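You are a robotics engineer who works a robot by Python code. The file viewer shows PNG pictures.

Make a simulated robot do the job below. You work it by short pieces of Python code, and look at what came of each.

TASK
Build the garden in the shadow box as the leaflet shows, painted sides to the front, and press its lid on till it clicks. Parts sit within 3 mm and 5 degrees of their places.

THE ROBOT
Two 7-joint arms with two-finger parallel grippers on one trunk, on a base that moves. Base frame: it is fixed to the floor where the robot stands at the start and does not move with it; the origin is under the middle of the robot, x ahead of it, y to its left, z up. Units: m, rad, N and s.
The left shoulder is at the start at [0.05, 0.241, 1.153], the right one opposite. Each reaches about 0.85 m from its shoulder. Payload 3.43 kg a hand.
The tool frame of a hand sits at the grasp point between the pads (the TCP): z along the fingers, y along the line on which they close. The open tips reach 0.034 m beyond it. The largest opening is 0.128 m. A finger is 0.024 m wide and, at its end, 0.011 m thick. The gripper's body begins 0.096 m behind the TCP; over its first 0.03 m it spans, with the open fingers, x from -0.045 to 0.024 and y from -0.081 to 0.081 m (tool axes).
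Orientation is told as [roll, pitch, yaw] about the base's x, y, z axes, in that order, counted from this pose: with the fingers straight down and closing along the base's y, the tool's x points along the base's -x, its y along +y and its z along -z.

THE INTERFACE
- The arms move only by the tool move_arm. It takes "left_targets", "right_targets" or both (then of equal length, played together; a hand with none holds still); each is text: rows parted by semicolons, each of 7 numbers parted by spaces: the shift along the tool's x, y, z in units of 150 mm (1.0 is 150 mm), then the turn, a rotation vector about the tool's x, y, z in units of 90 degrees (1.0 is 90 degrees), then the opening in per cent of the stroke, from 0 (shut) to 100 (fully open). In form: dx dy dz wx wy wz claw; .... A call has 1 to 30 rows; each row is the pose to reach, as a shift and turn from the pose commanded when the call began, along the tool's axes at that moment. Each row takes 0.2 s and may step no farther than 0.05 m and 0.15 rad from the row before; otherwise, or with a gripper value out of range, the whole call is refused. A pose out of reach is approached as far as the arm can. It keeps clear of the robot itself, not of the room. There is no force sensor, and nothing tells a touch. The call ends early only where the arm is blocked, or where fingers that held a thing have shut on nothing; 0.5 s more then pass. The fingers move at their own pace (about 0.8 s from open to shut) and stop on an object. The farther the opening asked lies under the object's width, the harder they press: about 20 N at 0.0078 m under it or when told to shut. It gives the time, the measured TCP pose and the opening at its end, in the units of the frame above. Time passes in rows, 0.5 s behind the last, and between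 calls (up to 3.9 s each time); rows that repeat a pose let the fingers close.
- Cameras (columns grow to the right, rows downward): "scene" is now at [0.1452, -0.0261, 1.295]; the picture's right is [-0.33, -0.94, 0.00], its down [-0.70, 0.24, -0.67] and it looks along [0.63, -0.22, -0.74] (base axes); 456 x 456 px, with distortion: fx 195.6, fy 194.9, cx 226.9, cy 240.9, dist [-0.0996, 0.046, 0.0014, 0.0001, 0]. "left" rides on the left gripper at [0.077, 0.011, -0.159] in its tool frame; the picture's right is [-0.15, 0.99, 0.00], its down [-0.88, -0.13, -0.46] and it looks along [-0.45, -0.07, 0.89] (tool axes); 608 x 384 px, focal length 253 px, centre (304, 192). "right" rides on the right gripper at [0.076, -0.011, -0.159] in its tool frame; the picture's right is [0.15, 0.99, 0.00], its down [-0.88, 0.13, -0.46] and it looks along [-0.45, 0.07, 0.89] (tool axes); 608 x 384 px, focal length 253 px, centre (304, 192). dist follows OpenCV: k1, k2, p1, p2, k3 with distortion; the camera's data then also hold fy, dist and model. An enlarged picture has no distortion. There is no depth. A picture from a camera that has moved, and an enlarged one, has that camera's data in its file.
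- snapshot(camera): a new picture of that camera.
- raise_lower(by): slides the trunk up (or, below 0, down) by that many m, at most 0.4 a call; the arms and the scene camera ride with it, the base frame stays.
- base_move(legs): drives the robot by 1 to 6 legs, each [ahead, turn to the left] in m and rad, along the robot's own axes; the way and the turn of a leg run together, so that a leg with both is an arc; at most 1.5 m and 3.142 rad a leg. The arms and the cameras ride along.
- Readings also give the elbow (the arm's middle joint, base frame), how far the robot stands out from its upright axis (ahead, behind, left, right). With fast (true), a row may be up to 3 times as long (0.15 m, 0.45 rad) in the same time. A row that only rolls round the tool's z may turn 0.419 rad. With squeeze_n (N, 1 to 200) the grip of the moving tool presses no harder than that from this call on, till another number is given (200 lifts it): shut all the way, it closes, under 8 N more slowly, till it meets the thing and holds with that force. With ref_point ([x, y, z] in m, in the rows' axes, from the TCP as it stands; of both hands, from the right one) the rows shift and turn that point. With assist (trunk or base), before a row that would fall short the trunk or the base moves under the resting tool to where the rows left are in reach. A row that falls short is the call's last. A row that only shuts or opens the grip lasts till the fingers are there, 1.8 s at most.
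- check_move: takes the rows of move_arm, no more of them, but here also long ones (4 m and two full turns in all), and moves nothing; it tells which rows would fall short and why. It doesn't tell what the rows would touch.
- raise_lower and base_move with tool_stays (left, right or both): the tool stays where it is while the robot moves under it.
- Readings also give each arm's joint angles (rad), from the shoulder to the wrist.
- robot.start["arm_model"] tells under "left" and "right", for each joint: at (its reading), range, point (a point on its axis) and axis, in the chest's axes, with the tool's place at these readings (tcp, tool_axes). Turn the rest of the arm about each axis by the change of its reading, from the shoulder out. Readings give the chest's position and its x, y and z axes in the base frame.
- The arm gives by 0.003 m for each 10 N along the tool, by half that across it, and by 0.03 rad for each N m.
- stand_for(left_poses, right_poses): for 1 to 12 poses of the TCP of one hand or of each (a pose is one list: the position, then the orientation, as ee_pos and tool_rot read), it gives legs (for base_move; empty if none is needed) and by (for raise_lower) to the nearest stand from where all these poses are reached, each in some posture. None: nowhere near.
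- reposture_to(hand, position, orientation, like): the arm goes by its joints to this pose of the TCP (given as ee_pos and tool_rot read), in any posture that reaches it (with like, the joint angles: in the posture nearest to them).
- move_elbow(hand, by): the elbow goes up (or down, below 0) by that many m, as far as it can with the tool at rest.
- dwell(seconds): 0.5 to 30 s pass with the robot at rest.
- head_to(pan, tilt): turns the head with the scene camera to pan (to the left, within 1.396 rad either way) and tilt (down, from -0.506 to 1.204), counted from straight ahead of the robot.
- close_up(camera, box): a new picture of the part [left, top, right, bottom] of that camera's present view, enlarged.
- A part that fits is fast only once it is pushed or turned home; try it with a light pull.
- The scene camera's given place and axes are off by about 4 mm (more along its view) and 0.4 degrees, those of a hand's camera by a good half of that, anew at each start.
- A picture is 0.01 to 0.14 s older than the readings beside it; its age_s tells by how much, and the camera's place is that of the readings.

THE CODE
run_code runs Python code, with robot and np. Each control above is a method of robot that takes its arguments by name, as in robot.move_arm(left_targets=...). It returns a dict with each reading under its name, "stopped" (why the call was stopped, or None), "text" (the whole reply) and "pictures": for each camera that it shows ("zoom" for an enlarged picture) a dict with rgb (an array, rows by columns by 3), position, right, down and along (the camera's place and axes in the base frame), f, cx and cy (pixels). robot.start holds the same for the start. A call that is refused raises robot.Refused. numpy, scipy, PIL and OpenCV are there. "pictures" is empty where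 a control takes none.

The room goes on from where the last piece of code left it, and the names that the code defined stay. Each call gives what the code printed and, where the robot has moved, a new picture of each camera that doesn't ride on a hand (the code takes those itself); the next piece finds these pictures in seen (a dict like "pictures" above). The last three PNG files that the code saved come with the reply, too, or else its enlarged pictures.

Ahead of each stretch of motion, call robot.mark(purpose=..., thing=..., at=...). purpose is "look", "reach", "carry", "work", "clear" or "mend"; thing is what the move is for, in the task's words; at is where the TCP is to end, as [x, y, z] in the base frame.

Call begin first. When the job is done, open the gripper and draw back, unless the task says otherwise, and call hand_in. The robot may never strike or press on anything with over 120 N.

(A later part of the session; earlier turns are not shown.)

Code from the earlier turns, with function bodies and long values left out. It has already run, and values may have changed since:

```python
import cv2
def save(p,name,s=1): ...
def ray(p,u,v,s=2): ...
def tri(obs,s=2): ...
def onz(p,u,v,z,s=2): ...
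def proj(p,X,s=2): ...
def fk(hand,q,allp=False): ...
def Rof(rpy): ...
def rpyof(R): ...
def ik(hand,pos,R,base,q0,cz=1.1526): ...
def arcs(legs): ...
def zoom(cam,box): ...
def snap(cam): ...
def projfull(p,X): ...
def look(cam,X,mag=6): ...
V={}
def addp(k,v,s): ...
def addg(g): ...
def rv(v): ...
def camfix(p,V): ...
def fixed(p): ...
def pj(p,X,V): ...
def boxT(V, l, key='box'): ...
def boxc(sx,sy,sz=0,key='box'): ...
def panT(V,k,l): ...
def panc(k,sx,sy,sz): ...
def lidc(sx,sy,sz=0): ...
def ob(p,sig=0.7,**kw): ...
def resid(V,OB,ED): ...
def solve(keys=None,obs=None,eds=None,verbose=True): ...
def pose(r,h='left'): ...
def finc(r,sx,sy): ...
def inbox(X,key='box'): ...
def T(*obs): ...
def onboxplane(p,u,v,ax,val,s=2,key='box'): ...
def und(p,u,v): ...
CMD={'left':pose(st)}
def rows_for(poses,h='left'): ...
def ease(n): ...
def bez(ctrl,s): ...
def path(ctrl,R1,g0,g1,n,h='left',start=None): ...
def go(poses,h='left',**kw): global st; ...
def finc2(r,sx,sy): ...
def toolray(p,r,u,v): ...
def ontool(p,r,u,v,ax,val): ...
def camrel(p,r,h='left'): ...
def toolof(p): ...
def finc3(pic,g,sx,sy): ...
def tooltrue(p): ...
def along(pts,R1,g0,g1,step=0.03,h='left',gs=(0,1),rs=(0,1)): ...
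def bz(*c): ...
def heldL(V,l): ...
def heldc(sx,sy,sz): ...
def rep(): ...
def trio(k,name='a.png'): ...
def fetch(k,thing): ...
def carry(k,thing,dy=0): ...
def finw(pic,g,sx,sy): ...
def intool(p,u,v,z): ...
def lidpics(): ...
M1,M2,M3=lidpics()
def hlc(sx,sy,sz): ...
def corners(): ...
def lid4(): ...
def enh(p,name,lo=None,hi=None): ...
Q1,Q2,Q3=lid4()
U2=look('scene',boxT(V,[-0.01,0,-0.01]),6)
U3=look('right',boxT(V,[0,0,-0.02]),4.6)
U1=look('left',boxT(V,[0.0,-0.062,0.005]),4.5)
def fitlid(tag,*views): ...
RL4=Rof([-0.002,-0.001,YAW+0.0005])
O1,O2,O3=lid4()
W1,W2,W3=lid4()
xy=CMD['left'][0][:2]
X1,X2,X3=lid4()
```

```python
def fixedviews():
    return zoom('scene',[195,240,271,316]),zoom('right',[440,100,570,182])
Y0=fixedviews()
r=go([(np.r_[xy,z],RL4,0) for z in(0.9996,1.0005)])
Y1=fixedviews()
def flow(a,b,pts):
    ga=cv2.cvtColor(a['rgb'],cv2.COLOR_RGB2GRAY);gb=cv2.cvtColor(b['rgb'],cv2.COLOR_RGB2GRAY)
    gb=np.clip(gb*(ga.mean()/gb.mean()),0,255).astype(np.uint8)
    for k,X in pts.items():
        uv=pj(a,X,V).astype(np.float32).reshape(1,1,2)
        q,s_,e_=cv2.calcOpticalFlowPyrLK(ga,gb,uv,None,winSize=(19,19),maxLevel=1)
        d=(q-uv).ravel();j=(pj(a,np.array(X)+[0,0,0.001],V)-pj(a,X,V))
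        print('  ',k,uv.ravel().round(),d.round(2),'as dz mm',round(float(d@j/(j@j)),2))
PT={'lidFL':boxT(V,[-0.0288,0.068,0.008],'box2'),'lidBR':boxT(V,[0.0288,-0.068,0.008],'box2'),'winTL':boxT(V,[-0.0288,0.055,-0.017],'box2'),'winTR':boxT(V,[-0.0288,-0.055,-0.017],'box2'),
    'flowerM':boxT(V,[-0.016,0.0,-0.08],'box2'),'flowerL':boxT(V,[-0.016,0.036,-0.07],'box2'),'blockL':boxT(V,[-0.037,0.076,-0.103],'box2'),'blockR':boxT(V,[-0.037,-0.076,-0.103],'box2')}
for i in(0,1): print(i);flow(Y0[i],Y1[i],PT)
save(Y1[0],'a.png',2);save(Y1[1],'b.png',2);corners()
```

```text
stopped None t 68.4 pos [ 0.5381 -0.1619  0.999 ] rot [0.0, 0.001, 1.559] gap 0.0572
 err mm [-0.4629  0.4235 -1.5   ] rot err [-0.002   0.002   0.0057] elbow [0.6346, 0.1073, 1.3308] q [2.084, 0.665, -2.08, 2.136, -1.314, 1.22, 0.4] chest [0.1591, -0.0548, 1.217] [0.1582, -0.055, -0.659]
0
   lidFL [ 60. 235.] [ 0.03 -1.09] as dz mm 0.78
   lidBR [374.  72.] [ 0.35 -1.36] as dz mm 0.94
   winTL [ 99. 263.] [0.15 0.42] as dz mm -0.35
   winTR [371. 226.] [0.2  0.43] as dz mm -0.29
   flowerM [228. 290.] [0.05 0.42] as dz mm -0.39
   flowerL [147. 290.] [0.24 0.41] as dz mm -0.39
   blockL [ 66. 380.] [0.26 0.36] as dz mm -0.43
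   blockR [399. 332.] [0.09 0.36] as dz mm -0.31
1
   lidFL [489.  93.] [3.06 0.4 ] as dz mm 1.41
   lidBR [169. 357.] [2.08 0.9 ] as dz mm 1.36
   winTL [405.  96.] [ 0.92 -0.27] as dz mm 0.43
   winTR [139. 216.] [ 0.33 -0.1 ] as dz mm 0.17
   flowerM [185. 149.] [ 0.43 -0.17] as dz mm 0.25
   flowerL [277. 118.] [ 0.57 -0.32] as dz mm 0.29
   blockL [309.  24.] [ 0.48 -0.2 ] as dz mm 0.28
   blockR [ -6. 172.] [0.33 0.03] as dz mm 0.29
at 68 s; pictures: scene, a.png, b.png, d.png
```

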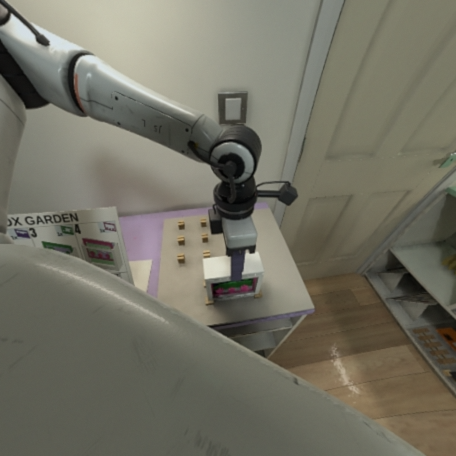

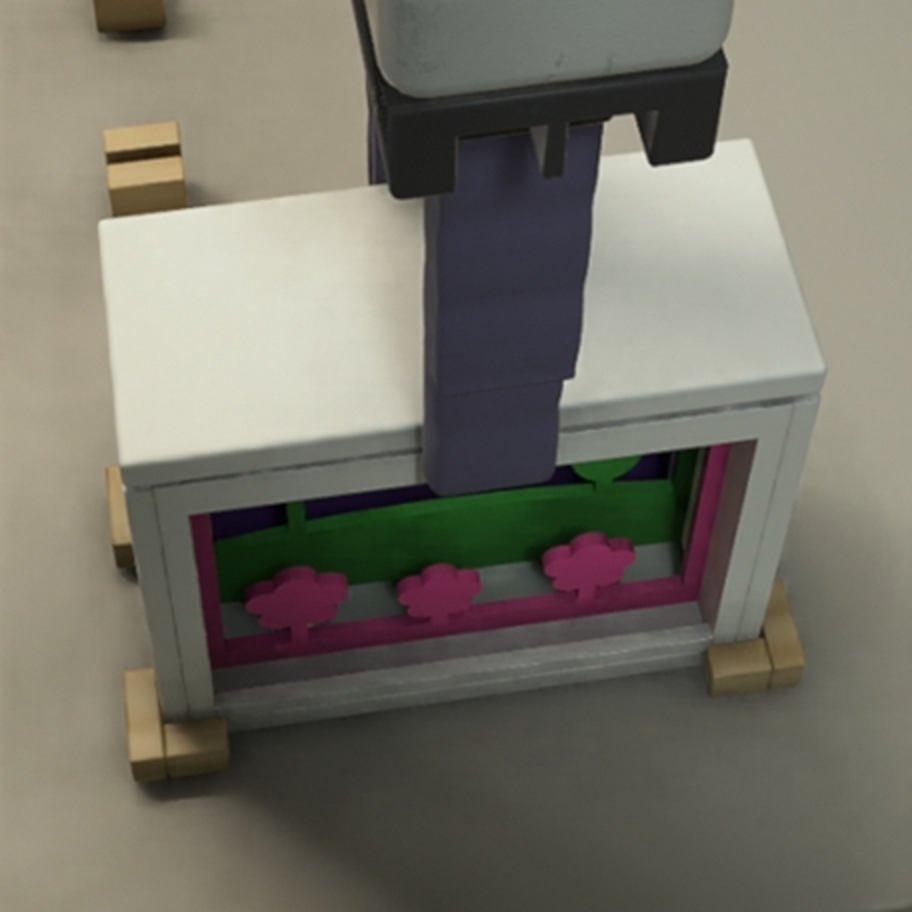

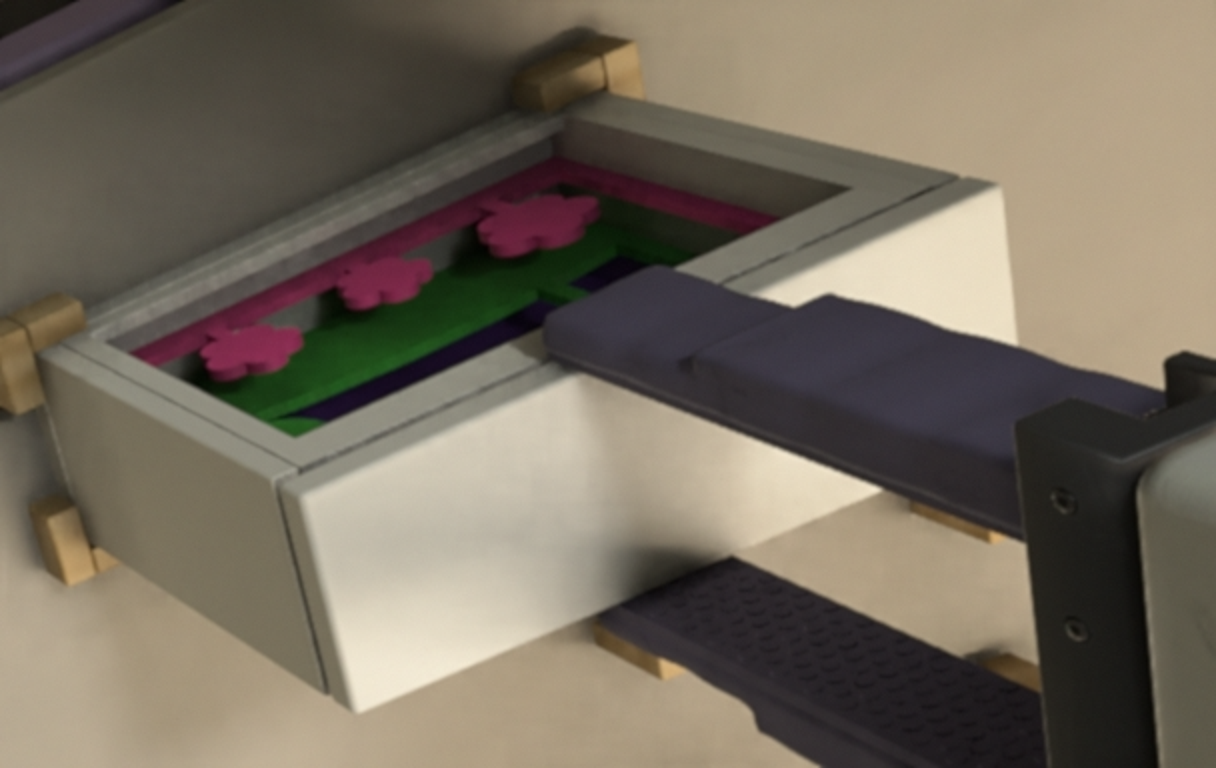

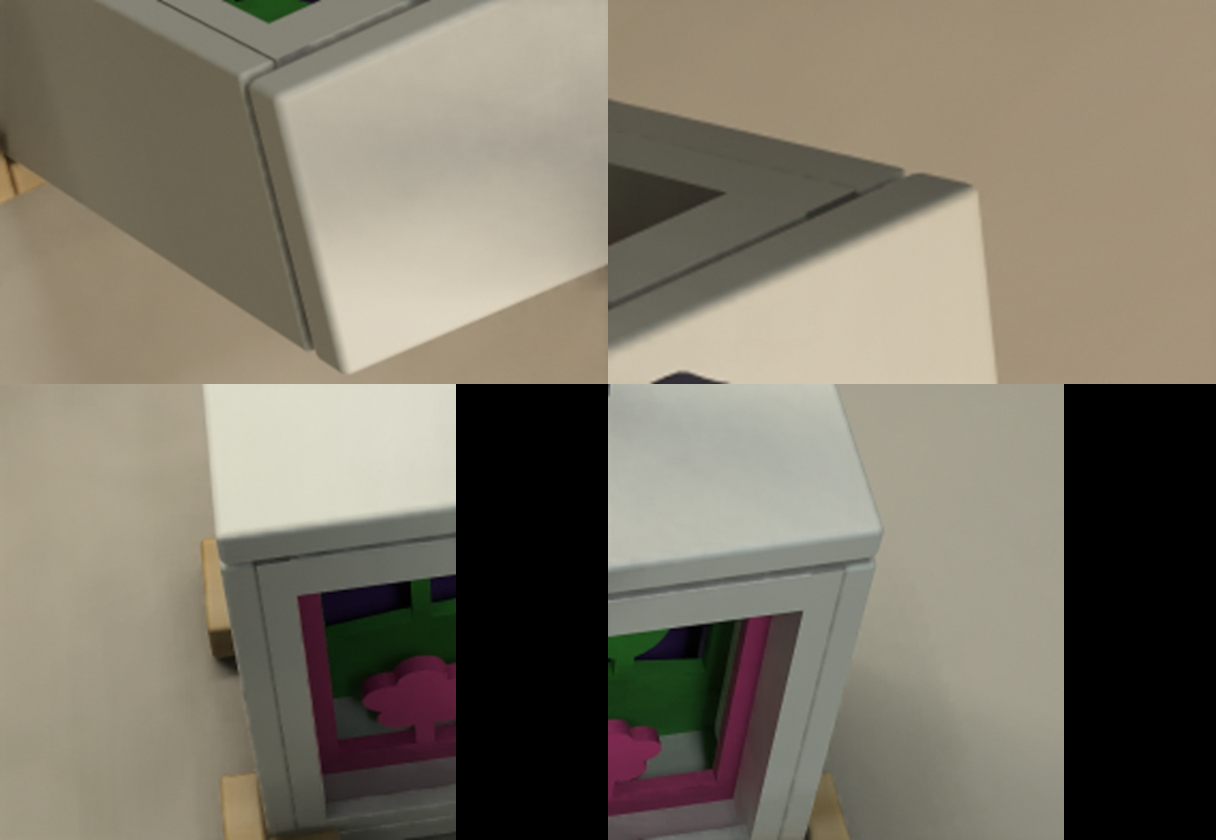

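```python
Y3=(look('left',boxT(V,[0.0,-0.062,0.005]),4.5),look('scene',boxT(V,[-0.01,0,-0.01]),6),look('right',boxT(V,[-0.005,-0.0,0.003]),6))
print(toolof(Y3[0])[0])
def warp_to(b,a):
    s=a['f']/b['f'];M=np.array([[s,0,(a['cx']-.5)-s*(b['cx']-.5)],[0,s,(a['cy']-.5)-s*(b['cy']-.5)]])
    return cv2.warpAffine(b['rgb'],M,a['rgb'].shape[1::-1],flags=cv2.INTER_CUBIC,borderMode=cv2.BORDER_REPLICATE)
def track(a,b,uv,w=9,sr=20):
    A=a['rgb'].astype(np.float32);B=warp_to(b,a).astype(np.float32)
    u,v=int(round(uv[0]/2)),int(round(uv[1]/2));k=4
    T_=cv2.getRectSubPix(A,(2*w+1,2*w+1),(u,v));S_=cv2.getRectSubPix(B,(2*(w+sr)+1,2*(w+sr)+1),(u,v))
    T_=cv2.resize(T_,None,fx=k,fy=k,interpolation=cv2.INTER_CUBIC);S_=cv2.resize(S_,None,fx=k,fy=k,interpolation=cv2.INTER_CUBIC)
    R_=cv2.matchTemplate(S_,T_,cv2.TM_CCOEFF_NORMED);j,i=np.unravel_index(R_[1:-1,1:-1].argmax(),R_[1:-1,1:-1].shape);j+=1;i+=1
    di=0.5*(R_[j,i-1]-R_[j,i+1])/(R_[j,i-1]-2*R_[j,i]+R_[j,i+1]);dj=0.5*(R_[j-1,i]-R_[j+1,i])/(R_[j-1,i]-2*R_[j,i]+R_[j+1,i])
    return np.array([(i+di)/k-sr,(j+dj)/k-sr])
def J(p,X): return np.array([pj(p,np.array(X)+e*0.001,V)-pj(p,X,V) for e in np.eye(3)]).T
def state(name,l,s_,r_):
    a=np.array([288,217]);b=np.array([922,118])
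    da,db=track(X1,l,a,12),track(X1,l,b,12);L=np.linalg.norm(b-a)/2;L2=np.linalg.norm((b-a)/2+db-da)
    depth=(boxT(V,[0,-0.078,-0.103])-X1['position'])@X1['along']
    hz=(L/L2-1)*depth/0.89*1000
    ws=(track(X2,s_,(201,526))+track(X2,s_,(769,450)))/2;wr=(track(X3,r_,(879,72))+track(X3,r_,(164,393)))/2
    bs=(track(X2,s_,(147,790))+track(X2,s_,(815,695)))/2
    out=[]
    for X,us,ur in((PT['lidFL'],(110,234),(1062,66)),(PT['lidBR'],(762,153),(236,744))):
        d=np.r_[track(X2,s_,us)-ws,track(X3,r_,ur)-wr];out.append(np.linalg.lstsq(np.vstack([J(X2,X),J(X3,X)]),d,rcond=None)[0].round(2))
    print(name,'hand dz',round(hz,2),'lid-box',out,'box-block px',(ws-bs).round(2))
state('M 1.006 free',M1,M2,M3);state('Q 23N',Q1,Q2,Q3);state('U 1.0035 up',U1,U2,U3);state('O .999 down',O1,O2,O3);state('W 45N',W1,W2,W3);state('Y 1.0005 up',*Y3)
```

```text
[ 0.5385 -0.1631  1.0003]
M 1.006 free hand dz 6.91 lid-box [array([ 0.32, -0.59,  6.69]), array([-0.72, -0.73,  6.44])] box-block px [-0.61 -0.07]
Q 23N hand dz 0.18 lid-box [array([-0.04, -0.14, -0.11]), array([-0.01,  0.06, -0.07])] box-block px [ 0.04 -0.28]
U 1.0035 up hand dz 4.17 lid-box [array([-0.26,  0.01,  4.67]), array([-0.04,  0.17,  4.51])] box-block px [-0.18 -0.23]
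O .999 down hand dz 1.05 lid-box [array([-0.55, -0.07,  1.34]), array([-0.3 ,  0.12,  1.15])] box-block px [-0.25  0.13]
W 45N hand dz 0.09 lid-box [array([-0.17, -0.23, -0.13]), array([-0.13,  0.21, -0.29])] box-block px [0.55 0.07]
Y 1.0005 up hand dz 1.13 lid-box [array([0.01, 0.04, 1.11]), array([0.16, 0.06, 1.11])] box-block px [0.16 0.03]
at 68 s; pictures: 354_zoom.png, 356_zoom.png, 358_zoom.png
```

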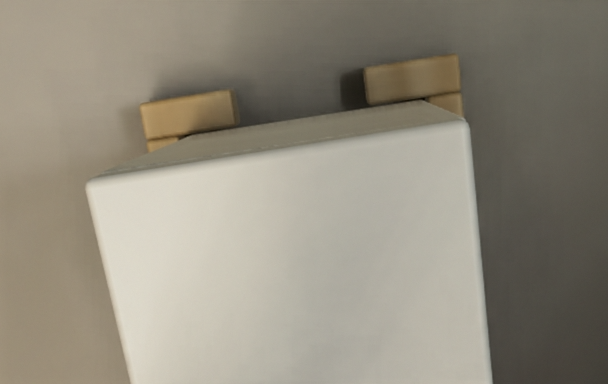

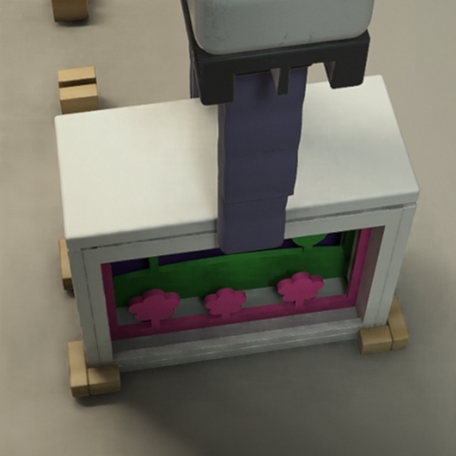

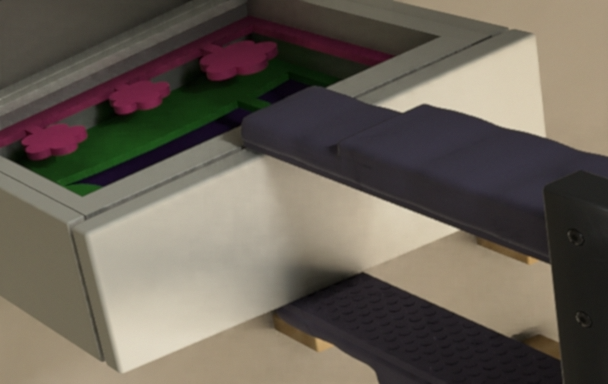

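```python
def three(): return (look('left',boxT(V,[0.0,-0.062,0.005]),4.5),look('scene',boxT(V,[-0.01,0,-0.01]),6),look('right',boxT(V,[-0.005,-0.0,0.003]),6))
r=go([(np.r_[xy,1.0015],RL4,0)])
Y4=three();state('1.0015 up',*Y4);print(toolof(Y4[0])[0])
save(Y4[1],'a.png',2);save(Y4[2],'b.png',2)
```

```text
stopped None t 68.9 pos [ 0.5376 -0.161   1.0034] rot [0.0, 0.001, 1.559] gap 0.0572
 err mm [-0.9629  1.3235  1.9   ] rot err [-0.002   0.002   0.0057] elbow [0.6327, 0.1076, 1.3341] q [2.086, 0.667, -2.077, 2.136, -1.311, 1.222, 0.398] chest [0.159, -0.0548, 1.217] [0.1582, -0.055, -0.659]
1.0015 up hand dz 2.69 lid-box [array([-0.13,  0.06,  2.54]), array([0.02, 0.14, 2.51])] box-block px [0.17 0.05]
[ 0.5384 -0.1617  1.0006]
at 69 s; pictures: scene, a.png, b.png
```

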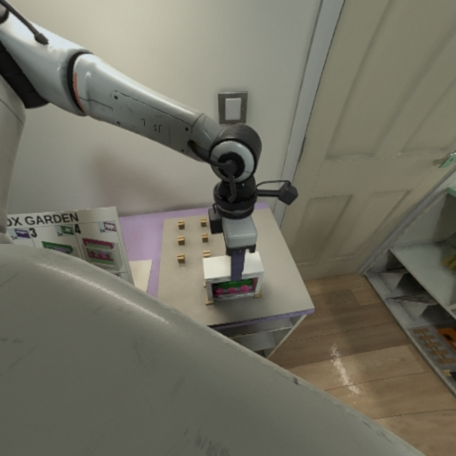

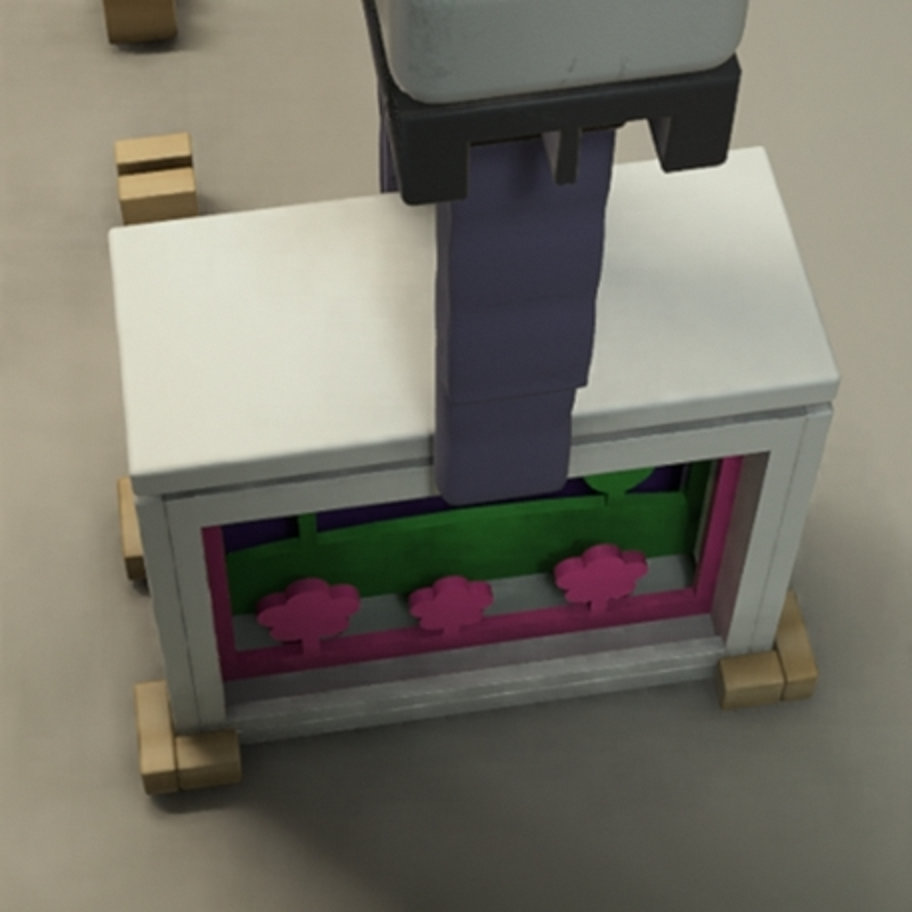

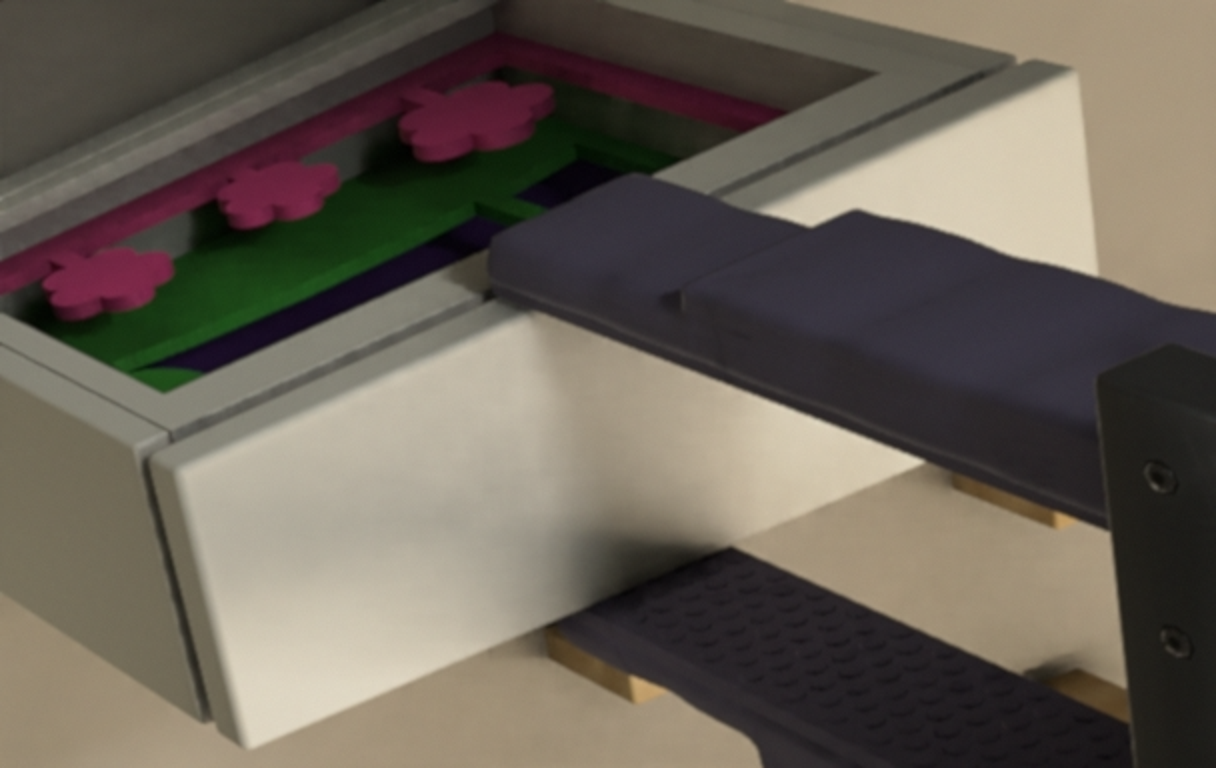

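```python
xy=np.array([0.53835,-0.16235]);print(CMD['left'][0])
robot.mark(purpose='mend',thing='lid',at=[float(xy[0]),float(xy[1]),0.999])
r=go([(np.r_[xy,z],RL4,0) for z in(1.006,1.018,1.032,1.040,1.034,1.021,1.010,1.0055,1.0038)])
Y5=three();state('1.0038 down',*Y5)
save(Y5[1],'a.png',2)
```

```text
[ 0.5386 -0.1623  1.0015]
stopped None t 71.0 pos [ 0.5372 -0.1612  1.0026] rot [0.0, 0.001, 1.559] gap 0.0572
 err mm [-1.15  1.15 -1.2 ] rot err [-0.002   0.002   0.0057] elbow [0.631, 0.1077, 1.3388] q [2.094, 0.663, -2.082, 2.136, -1.302, 1.22, 0.394] chest [0.159, -0.0548, 1.2171] [0.1582, -0.055, -0.659]
1.0038 down hand dz 4.18 lid-box [array([-0.22, -0.11,  4.44]), array([-0.09, -0.06,  4.34])] box-block px [0.11 0.07]
at 71 s; pictures: scene, a.png
```

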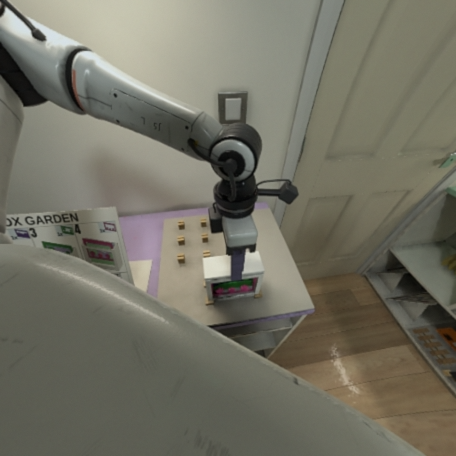

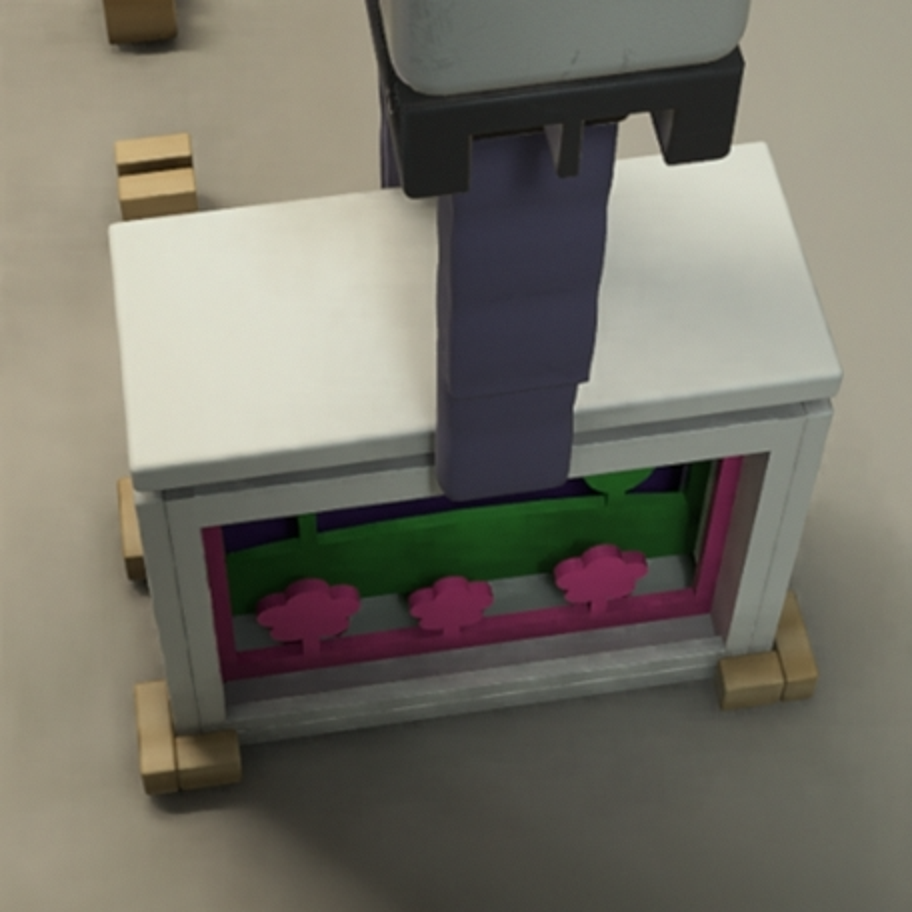

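```python
def gapof(l,s_,r_):
    ws=(track(X2,s_,(201,526))+track(X2,s_,(769,450)))/2;wr=(track(X3,r_,(879,72))+track(X3,r_,(164,393)))/2;out=[]
    for X,us,ur in((PT['lidFL'],(110,234),(1062,66)),(PT['lidBR'],(762,153),(236,744))):
        d=np.r_[track(X2,s_,us)-ws,track(X3,r_,ur)-wr];out.append(np.linalg.lstsq(np.vstack([J(X2,X),J(X3,X)]),d,rcond=None)[0])
    return np.mean(out,0)[2]
xy=xy+[0.0001,0]
robot.mark(purpose='work',thing='lid',at=[float(xy[0]),float(xy[1]),0.9987])
r=go([(np.r_[xy,z],RL4,0) for z in(1.0025,1.001,0.9995,0.998)])
T_=three();state('0.998',*T_);g=gapof(*T_);z=0.998
while 0.3<g<2.5 and z>0.991:
    z-=0.0015;r=go([(np.r_[xy,z],RL4,0)]);T_=three();state('%.4f'%z,*T_);g=gapof(*T_)
save(T_[1],'a.png',2);save(T_[2],'b.png',2)
```

```text
stopped None t 71.9 pos [ 0.5371 -0.161   0.9998] rot [0.0, 0.002, 1.559] gap 0.0572
 err mm [-1.35  1.35  1.8 ] rot err [-0.003   0.002   0.0057] elbow [0.635, 0.107, 1.3344] q [2.087, 0.663, -2.086, 2.136, -1.312, 1.213, 0.398] chest [0.1588, -0.0546, 1.2172] [0.1582, -0.055, -0.659]
0.998 hand dz 1.03 lid-box [array([-0.  , -0.13,  1.03]), array([ 0.16, -0.05,  1.01])] box-block px [0.1  0.13]
stopped None t 72.2 pos [ 0.5371 -0.161   0.9997] rot [0.0, 0.002, 1.559] gap 0.0572
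 err mm [-1.35  1.35  3.2 ] rot err [-0.003   0.002   0.0057] elbow [0.6343, 0.1059, 1.3361] q [2.087, 0.665, -2.086, 2.136, -1.312, 1.213, 0.398] chest [0.1586, -0.0547, 1.2172] [0.1582, -0.055, -0.659]
0.9965 hand dz 1.01 lid-box [array([-0.03, -0.2 ,  1.01]), array([ 0.15, -0.08,  1.  ])] box-block px [0.03 0.09]
stopped None t 72.6 pos [ 0.5371 -0.1611  0.9996] rot [-0.002, 0.002, 1.559] gap 0.0572
 err mm [-1.35  1.25  4.6 ] rot err [-0.003   0.      0.0057] elbow [0.6309, 0.1045, 1.3347] q [2.086, 0.661, -2.086, 2.135, -1.314, 1.213, 0.398] chest [0.1576, -0.0539, 1.2177] [0.1582, -0.055, -0.659]
0.9950 hand dz 0.9 lid-box [array([ 0.06, -0.24,  0.79]), array([ 0.13, -0.06,  0.8 ])] box-block px [0.31 0.11]
stopped None t 72.9 pos [ 0.5371 -0.1611  0.9995] rot [-0.002, 0.004, 1.559] gap 0.0573
 err mm [-1.35  1.25  6.  ] rot err [-0.005   0.0001  0.0057] elbow [0.6334, 0.1058, 1.3341] q [2.086, 0.663, -2.086, 2.136, -1.316, 1.213, 0.398] chest [0.1575, -0.054, 1.2176] [0.1582, -0.055, -0.659]
0.9935 hand dz 1.0 lid-box [array([ 0.05, -0.25,  0.69]), array([ 0.09, -0.12,  0.82])] box-block px [0.29 0.05]
stopped None t 73.4 pos [ 0.5395 -0.1624  0.9996] rot [-0.002, 0.002, 1.559] gap 0.0573
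 err mm [ 1.05 -0.05  7.6 ] rot err [-0.003   0.      0.0057] elbow [0.6357, 0.1062, 1.3325] q [2.084, 0.663, -2.087, 2.135, -1.316, 1.213, 0.398] chest [0.1573, -0.054, 1.2176] [0.1582, -0.0551, -0.659]
0.9920 hand dz 0.47 lid-box [array([-0.07, -0.18, -0.01]), array([ 0.13,  0.09, -0.29])] box-block px [0.19 0.04]
at 73 s; pictures: scene, a.png, b.png
```

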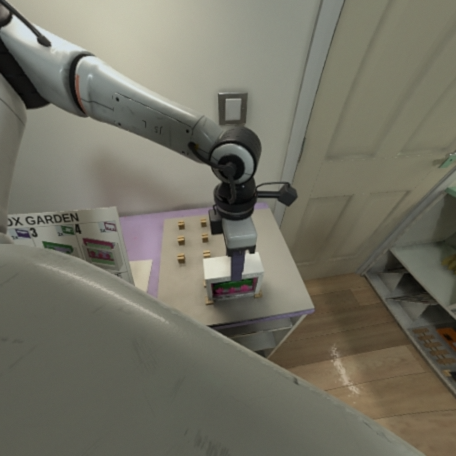

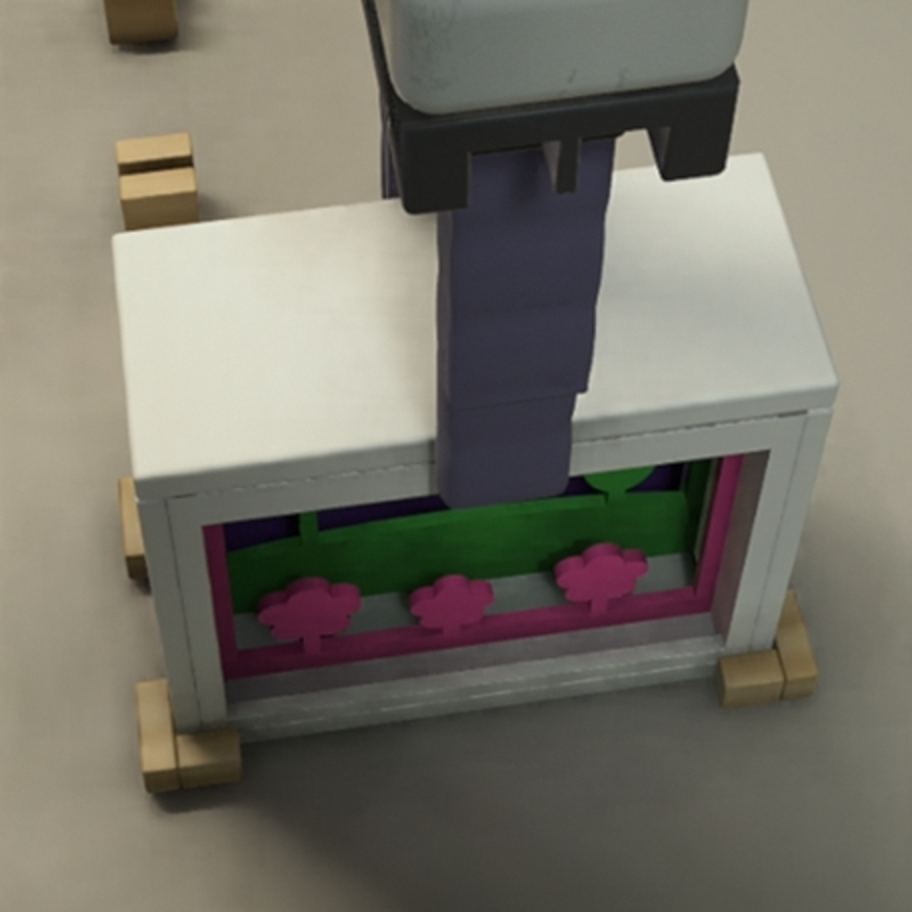

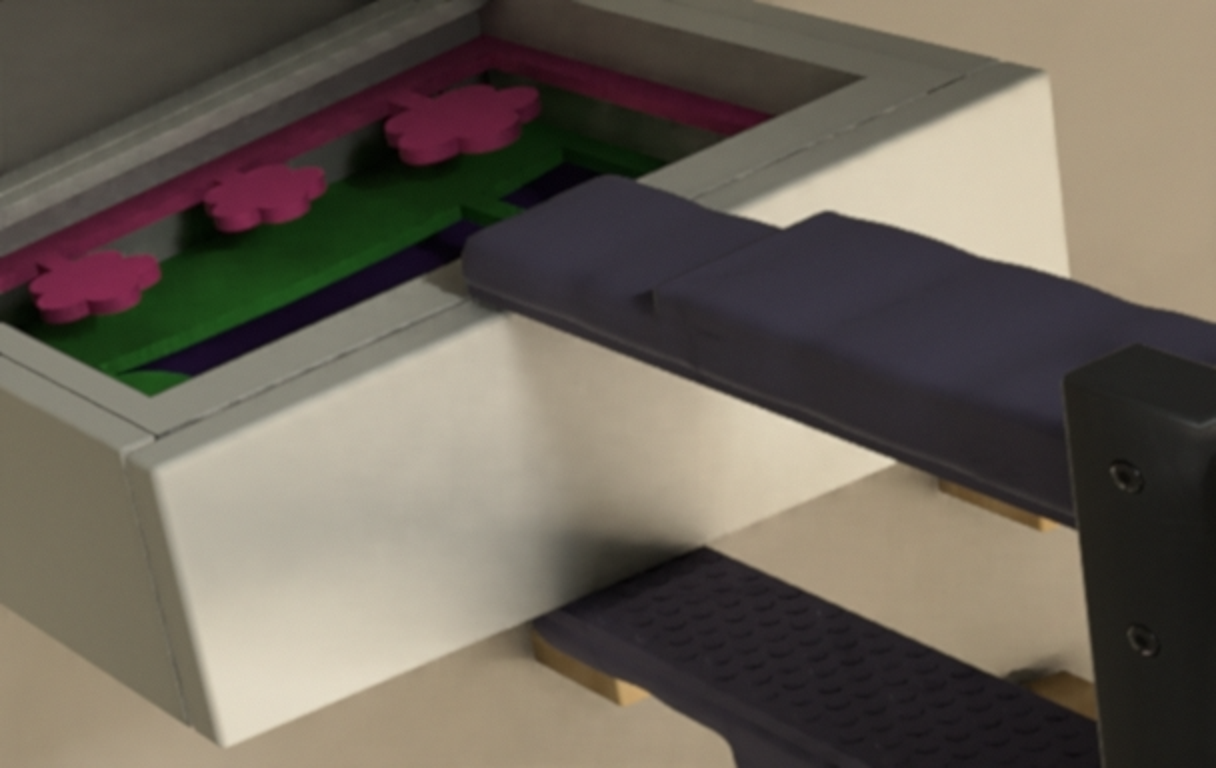

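```python
robot.mark(purpose='work',thing='lid',at=[float(xy[0]),float(xy[1]),1.0004])
r=go([(np.r_[xy,z],RL4,0) for z in(0.9945,0.997,0.9987,0.9997,1.0004)])
T2=three();state('1.0004 up',*T2);print(toolof(T2[0])[0])
save(T2[1],'a.png',2);save(T2[2],'b.png',2)
```

```text
stopped None t 74.8 pos [ 0.5386 -0.1624  1.    ] rot [0.0, 0.002, 1.559] gap 0.0572
 err mm [ 0.15 -0.05 -0.4 ] rot err [-0.003   0.002   0.0057] elbow [0.63, 0.1079, 1.3333] q [2.086, 0.665, -2.082, 2.136, -1.312, 1.216, 0.398] chest [0.1581, -0.0541, 1.2187] [0.1582, -0.055, -0.659]
1.0004 up hand dz 1.1 lid-box [array([ 0.  , -0.05,  1.22]), array([0.16, 0.  , 1.1 ])] box-block px [0.18 0.02]
[ 0.5383 -0.1624  0.9996]
at 75 s; pictures: scene, a.png, b.png
```

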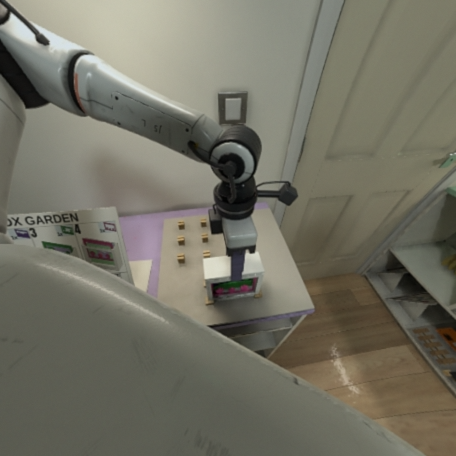

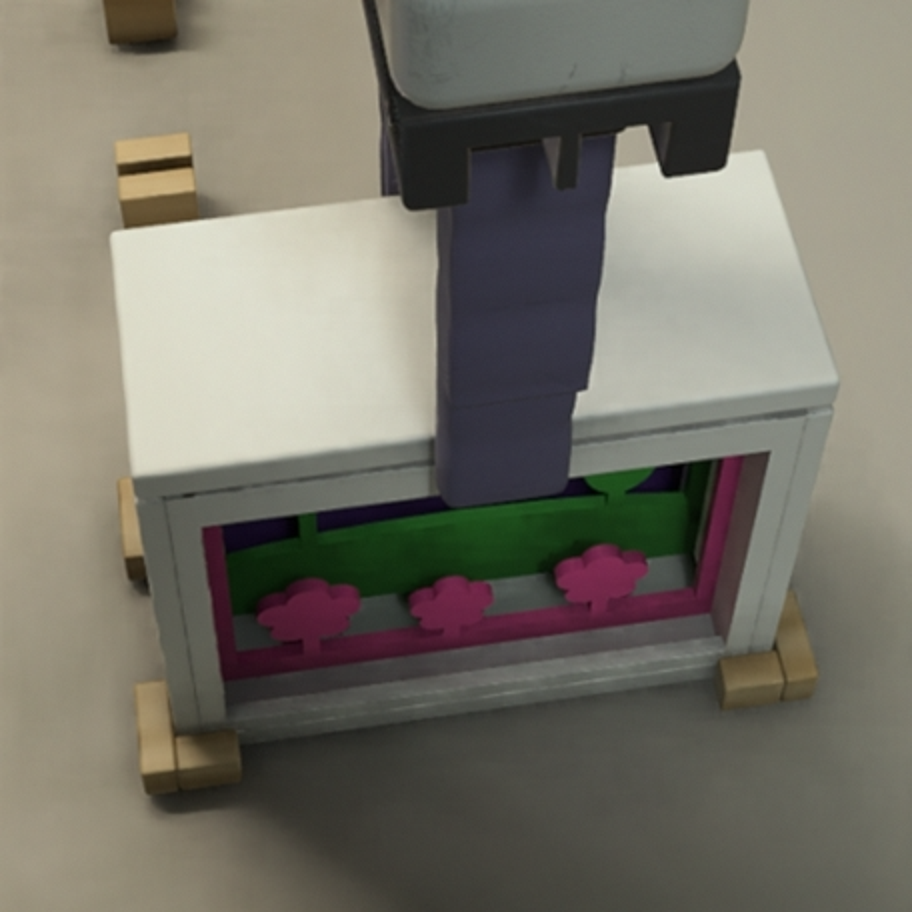

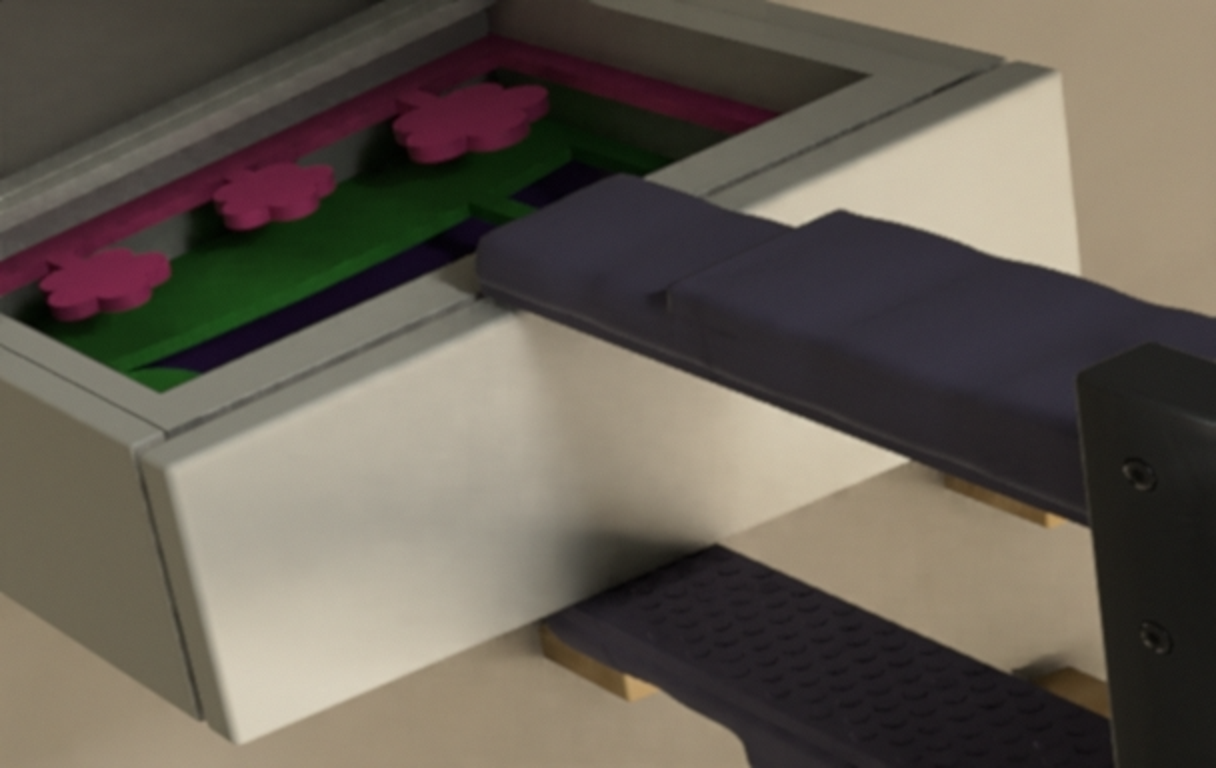

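```python
robot.mark(purpose='mend',thing='lid',at=[float(xy[0]),float(xy[1]),1.0006])
xy0=xy-[0.0001,0]
r=go([(np.r_[xy0,z],RL4,0) for z in(1.005,1.014,1.023,1.026,1.020,1.011,1.0055,1.0038)])
T3=three();state('1.0038 down',*T3)
c=look('right',boxT(V,[-0.029,-0.012,0.005]),30);d=look('scene',boxT(V,[-0.029,0.008,0.005]),30)
save(c,'a.png',2);save(d,'b.png',2)
```

```text
stopped None t 76.6 pos [ 0.5384 -0.161   1.003 ] rot [0.0, 0.001, 1.559] gap 0.0572
 err mm [ 0.05  1.35 -0.8 ] rot err [-0.002   0.002   0.0057] elbow [0.6354, 0.1074, 1.335] q [2.086, 0.67, -2.068, 2.135, -1.307, 1.232, 0.396] chest [0.1581, -0.054, 1.2187] [0.1582, -0.055, -0.659]
1.0038 down hand dz 4.93 lid-box [array([0.3 , 0.03, 5.36]), array([0.56, 0.13, 4.99])] box-block px [0.2  0.06]
at 77 s; pictures: scene, a.png, b.png
```

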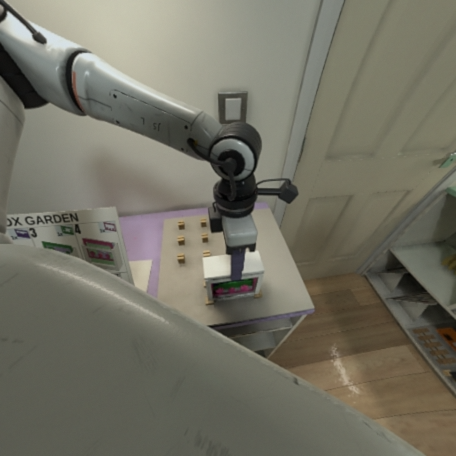

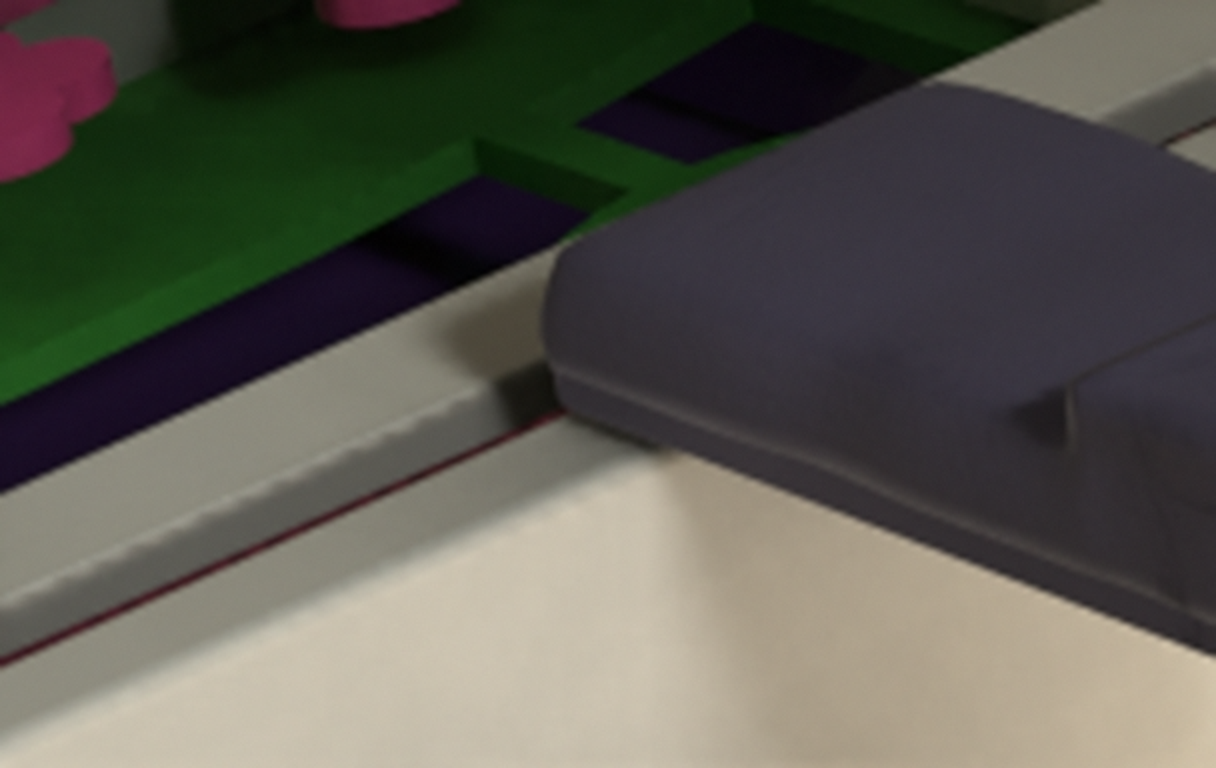

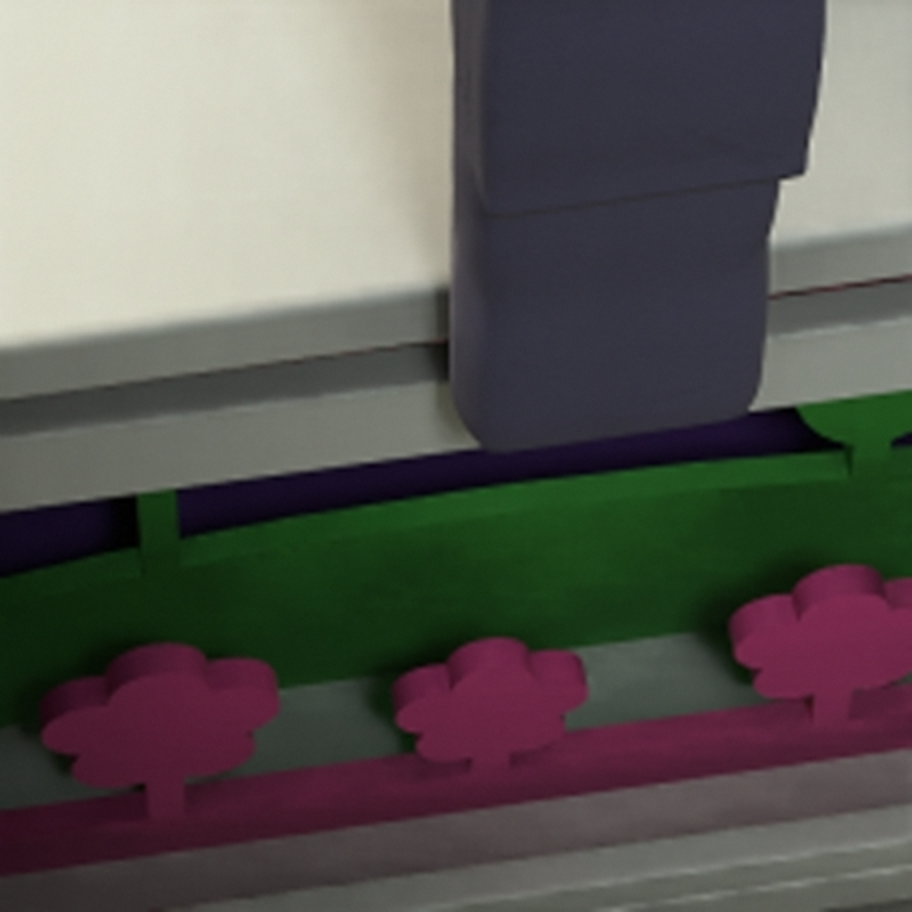

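```python
xy1=xy0-[0.0004,0]
r=go([(np.r_[xy1,z],RL4,0) for z in(1.003,1.0018,1.0007)])
T4=three();state('1.0007 down',*T4);g=gapof(*T4)
if g<2.8:
    r=go([(CMD['left'][0],RL4,56)])
    T5=three();state('released',*T5);save(T5[1],'a.png',2);save(T5[2],'b.png',2);corners()
```

```text
stopped None t 77.5 pos [ 0.5377 -0.1621  0.9996] rot [0.0, 0.002, 1.559] gap 0.0572
 err mm [-0.25  0.25 -1.1 ] rot err [-0.003   0.002   0.0057] elbow [0.6328, 0.1081, 1.3352] q [2.077, 0.668, -2.072, 2.138, -1.318, 1.225, 0.401] chest [0.1581, -0.054, 1.2187] [0.1582, -0.055, -0.659]
1.0007 down hand dz 1.3 lid-box [array([-0.31, -0.04,  1.3 ]), array([-0.13,  0.01,  1.06])] box-block px [0.14 0.06]
stopped None t 78.3 pos [ 0.5377 -0.1621  0.9997] rot [0.0, 0.002, 1.559] gap 0.0713
 err mm [-0.25  0.25 -1.  ] rot err [-0.003   0.002   0.0057] elbow [0.6328, 0.1081, 1.3352] q [2.077, 0.668, -2.072, 2.138, -1.318, 1.223, 0.401] chest [0.1581, -0.054, 1.2187] [0.1582, -0.055, -0.659]
released hand dz 1.5 lid-box [array([-0.36, -0.11,  1.24]), array([-0.19, -0.07,  1.16])] box-block px [0.19 0.04]
at 78 s; pictures: scene, a.png, b.png, d.png
```

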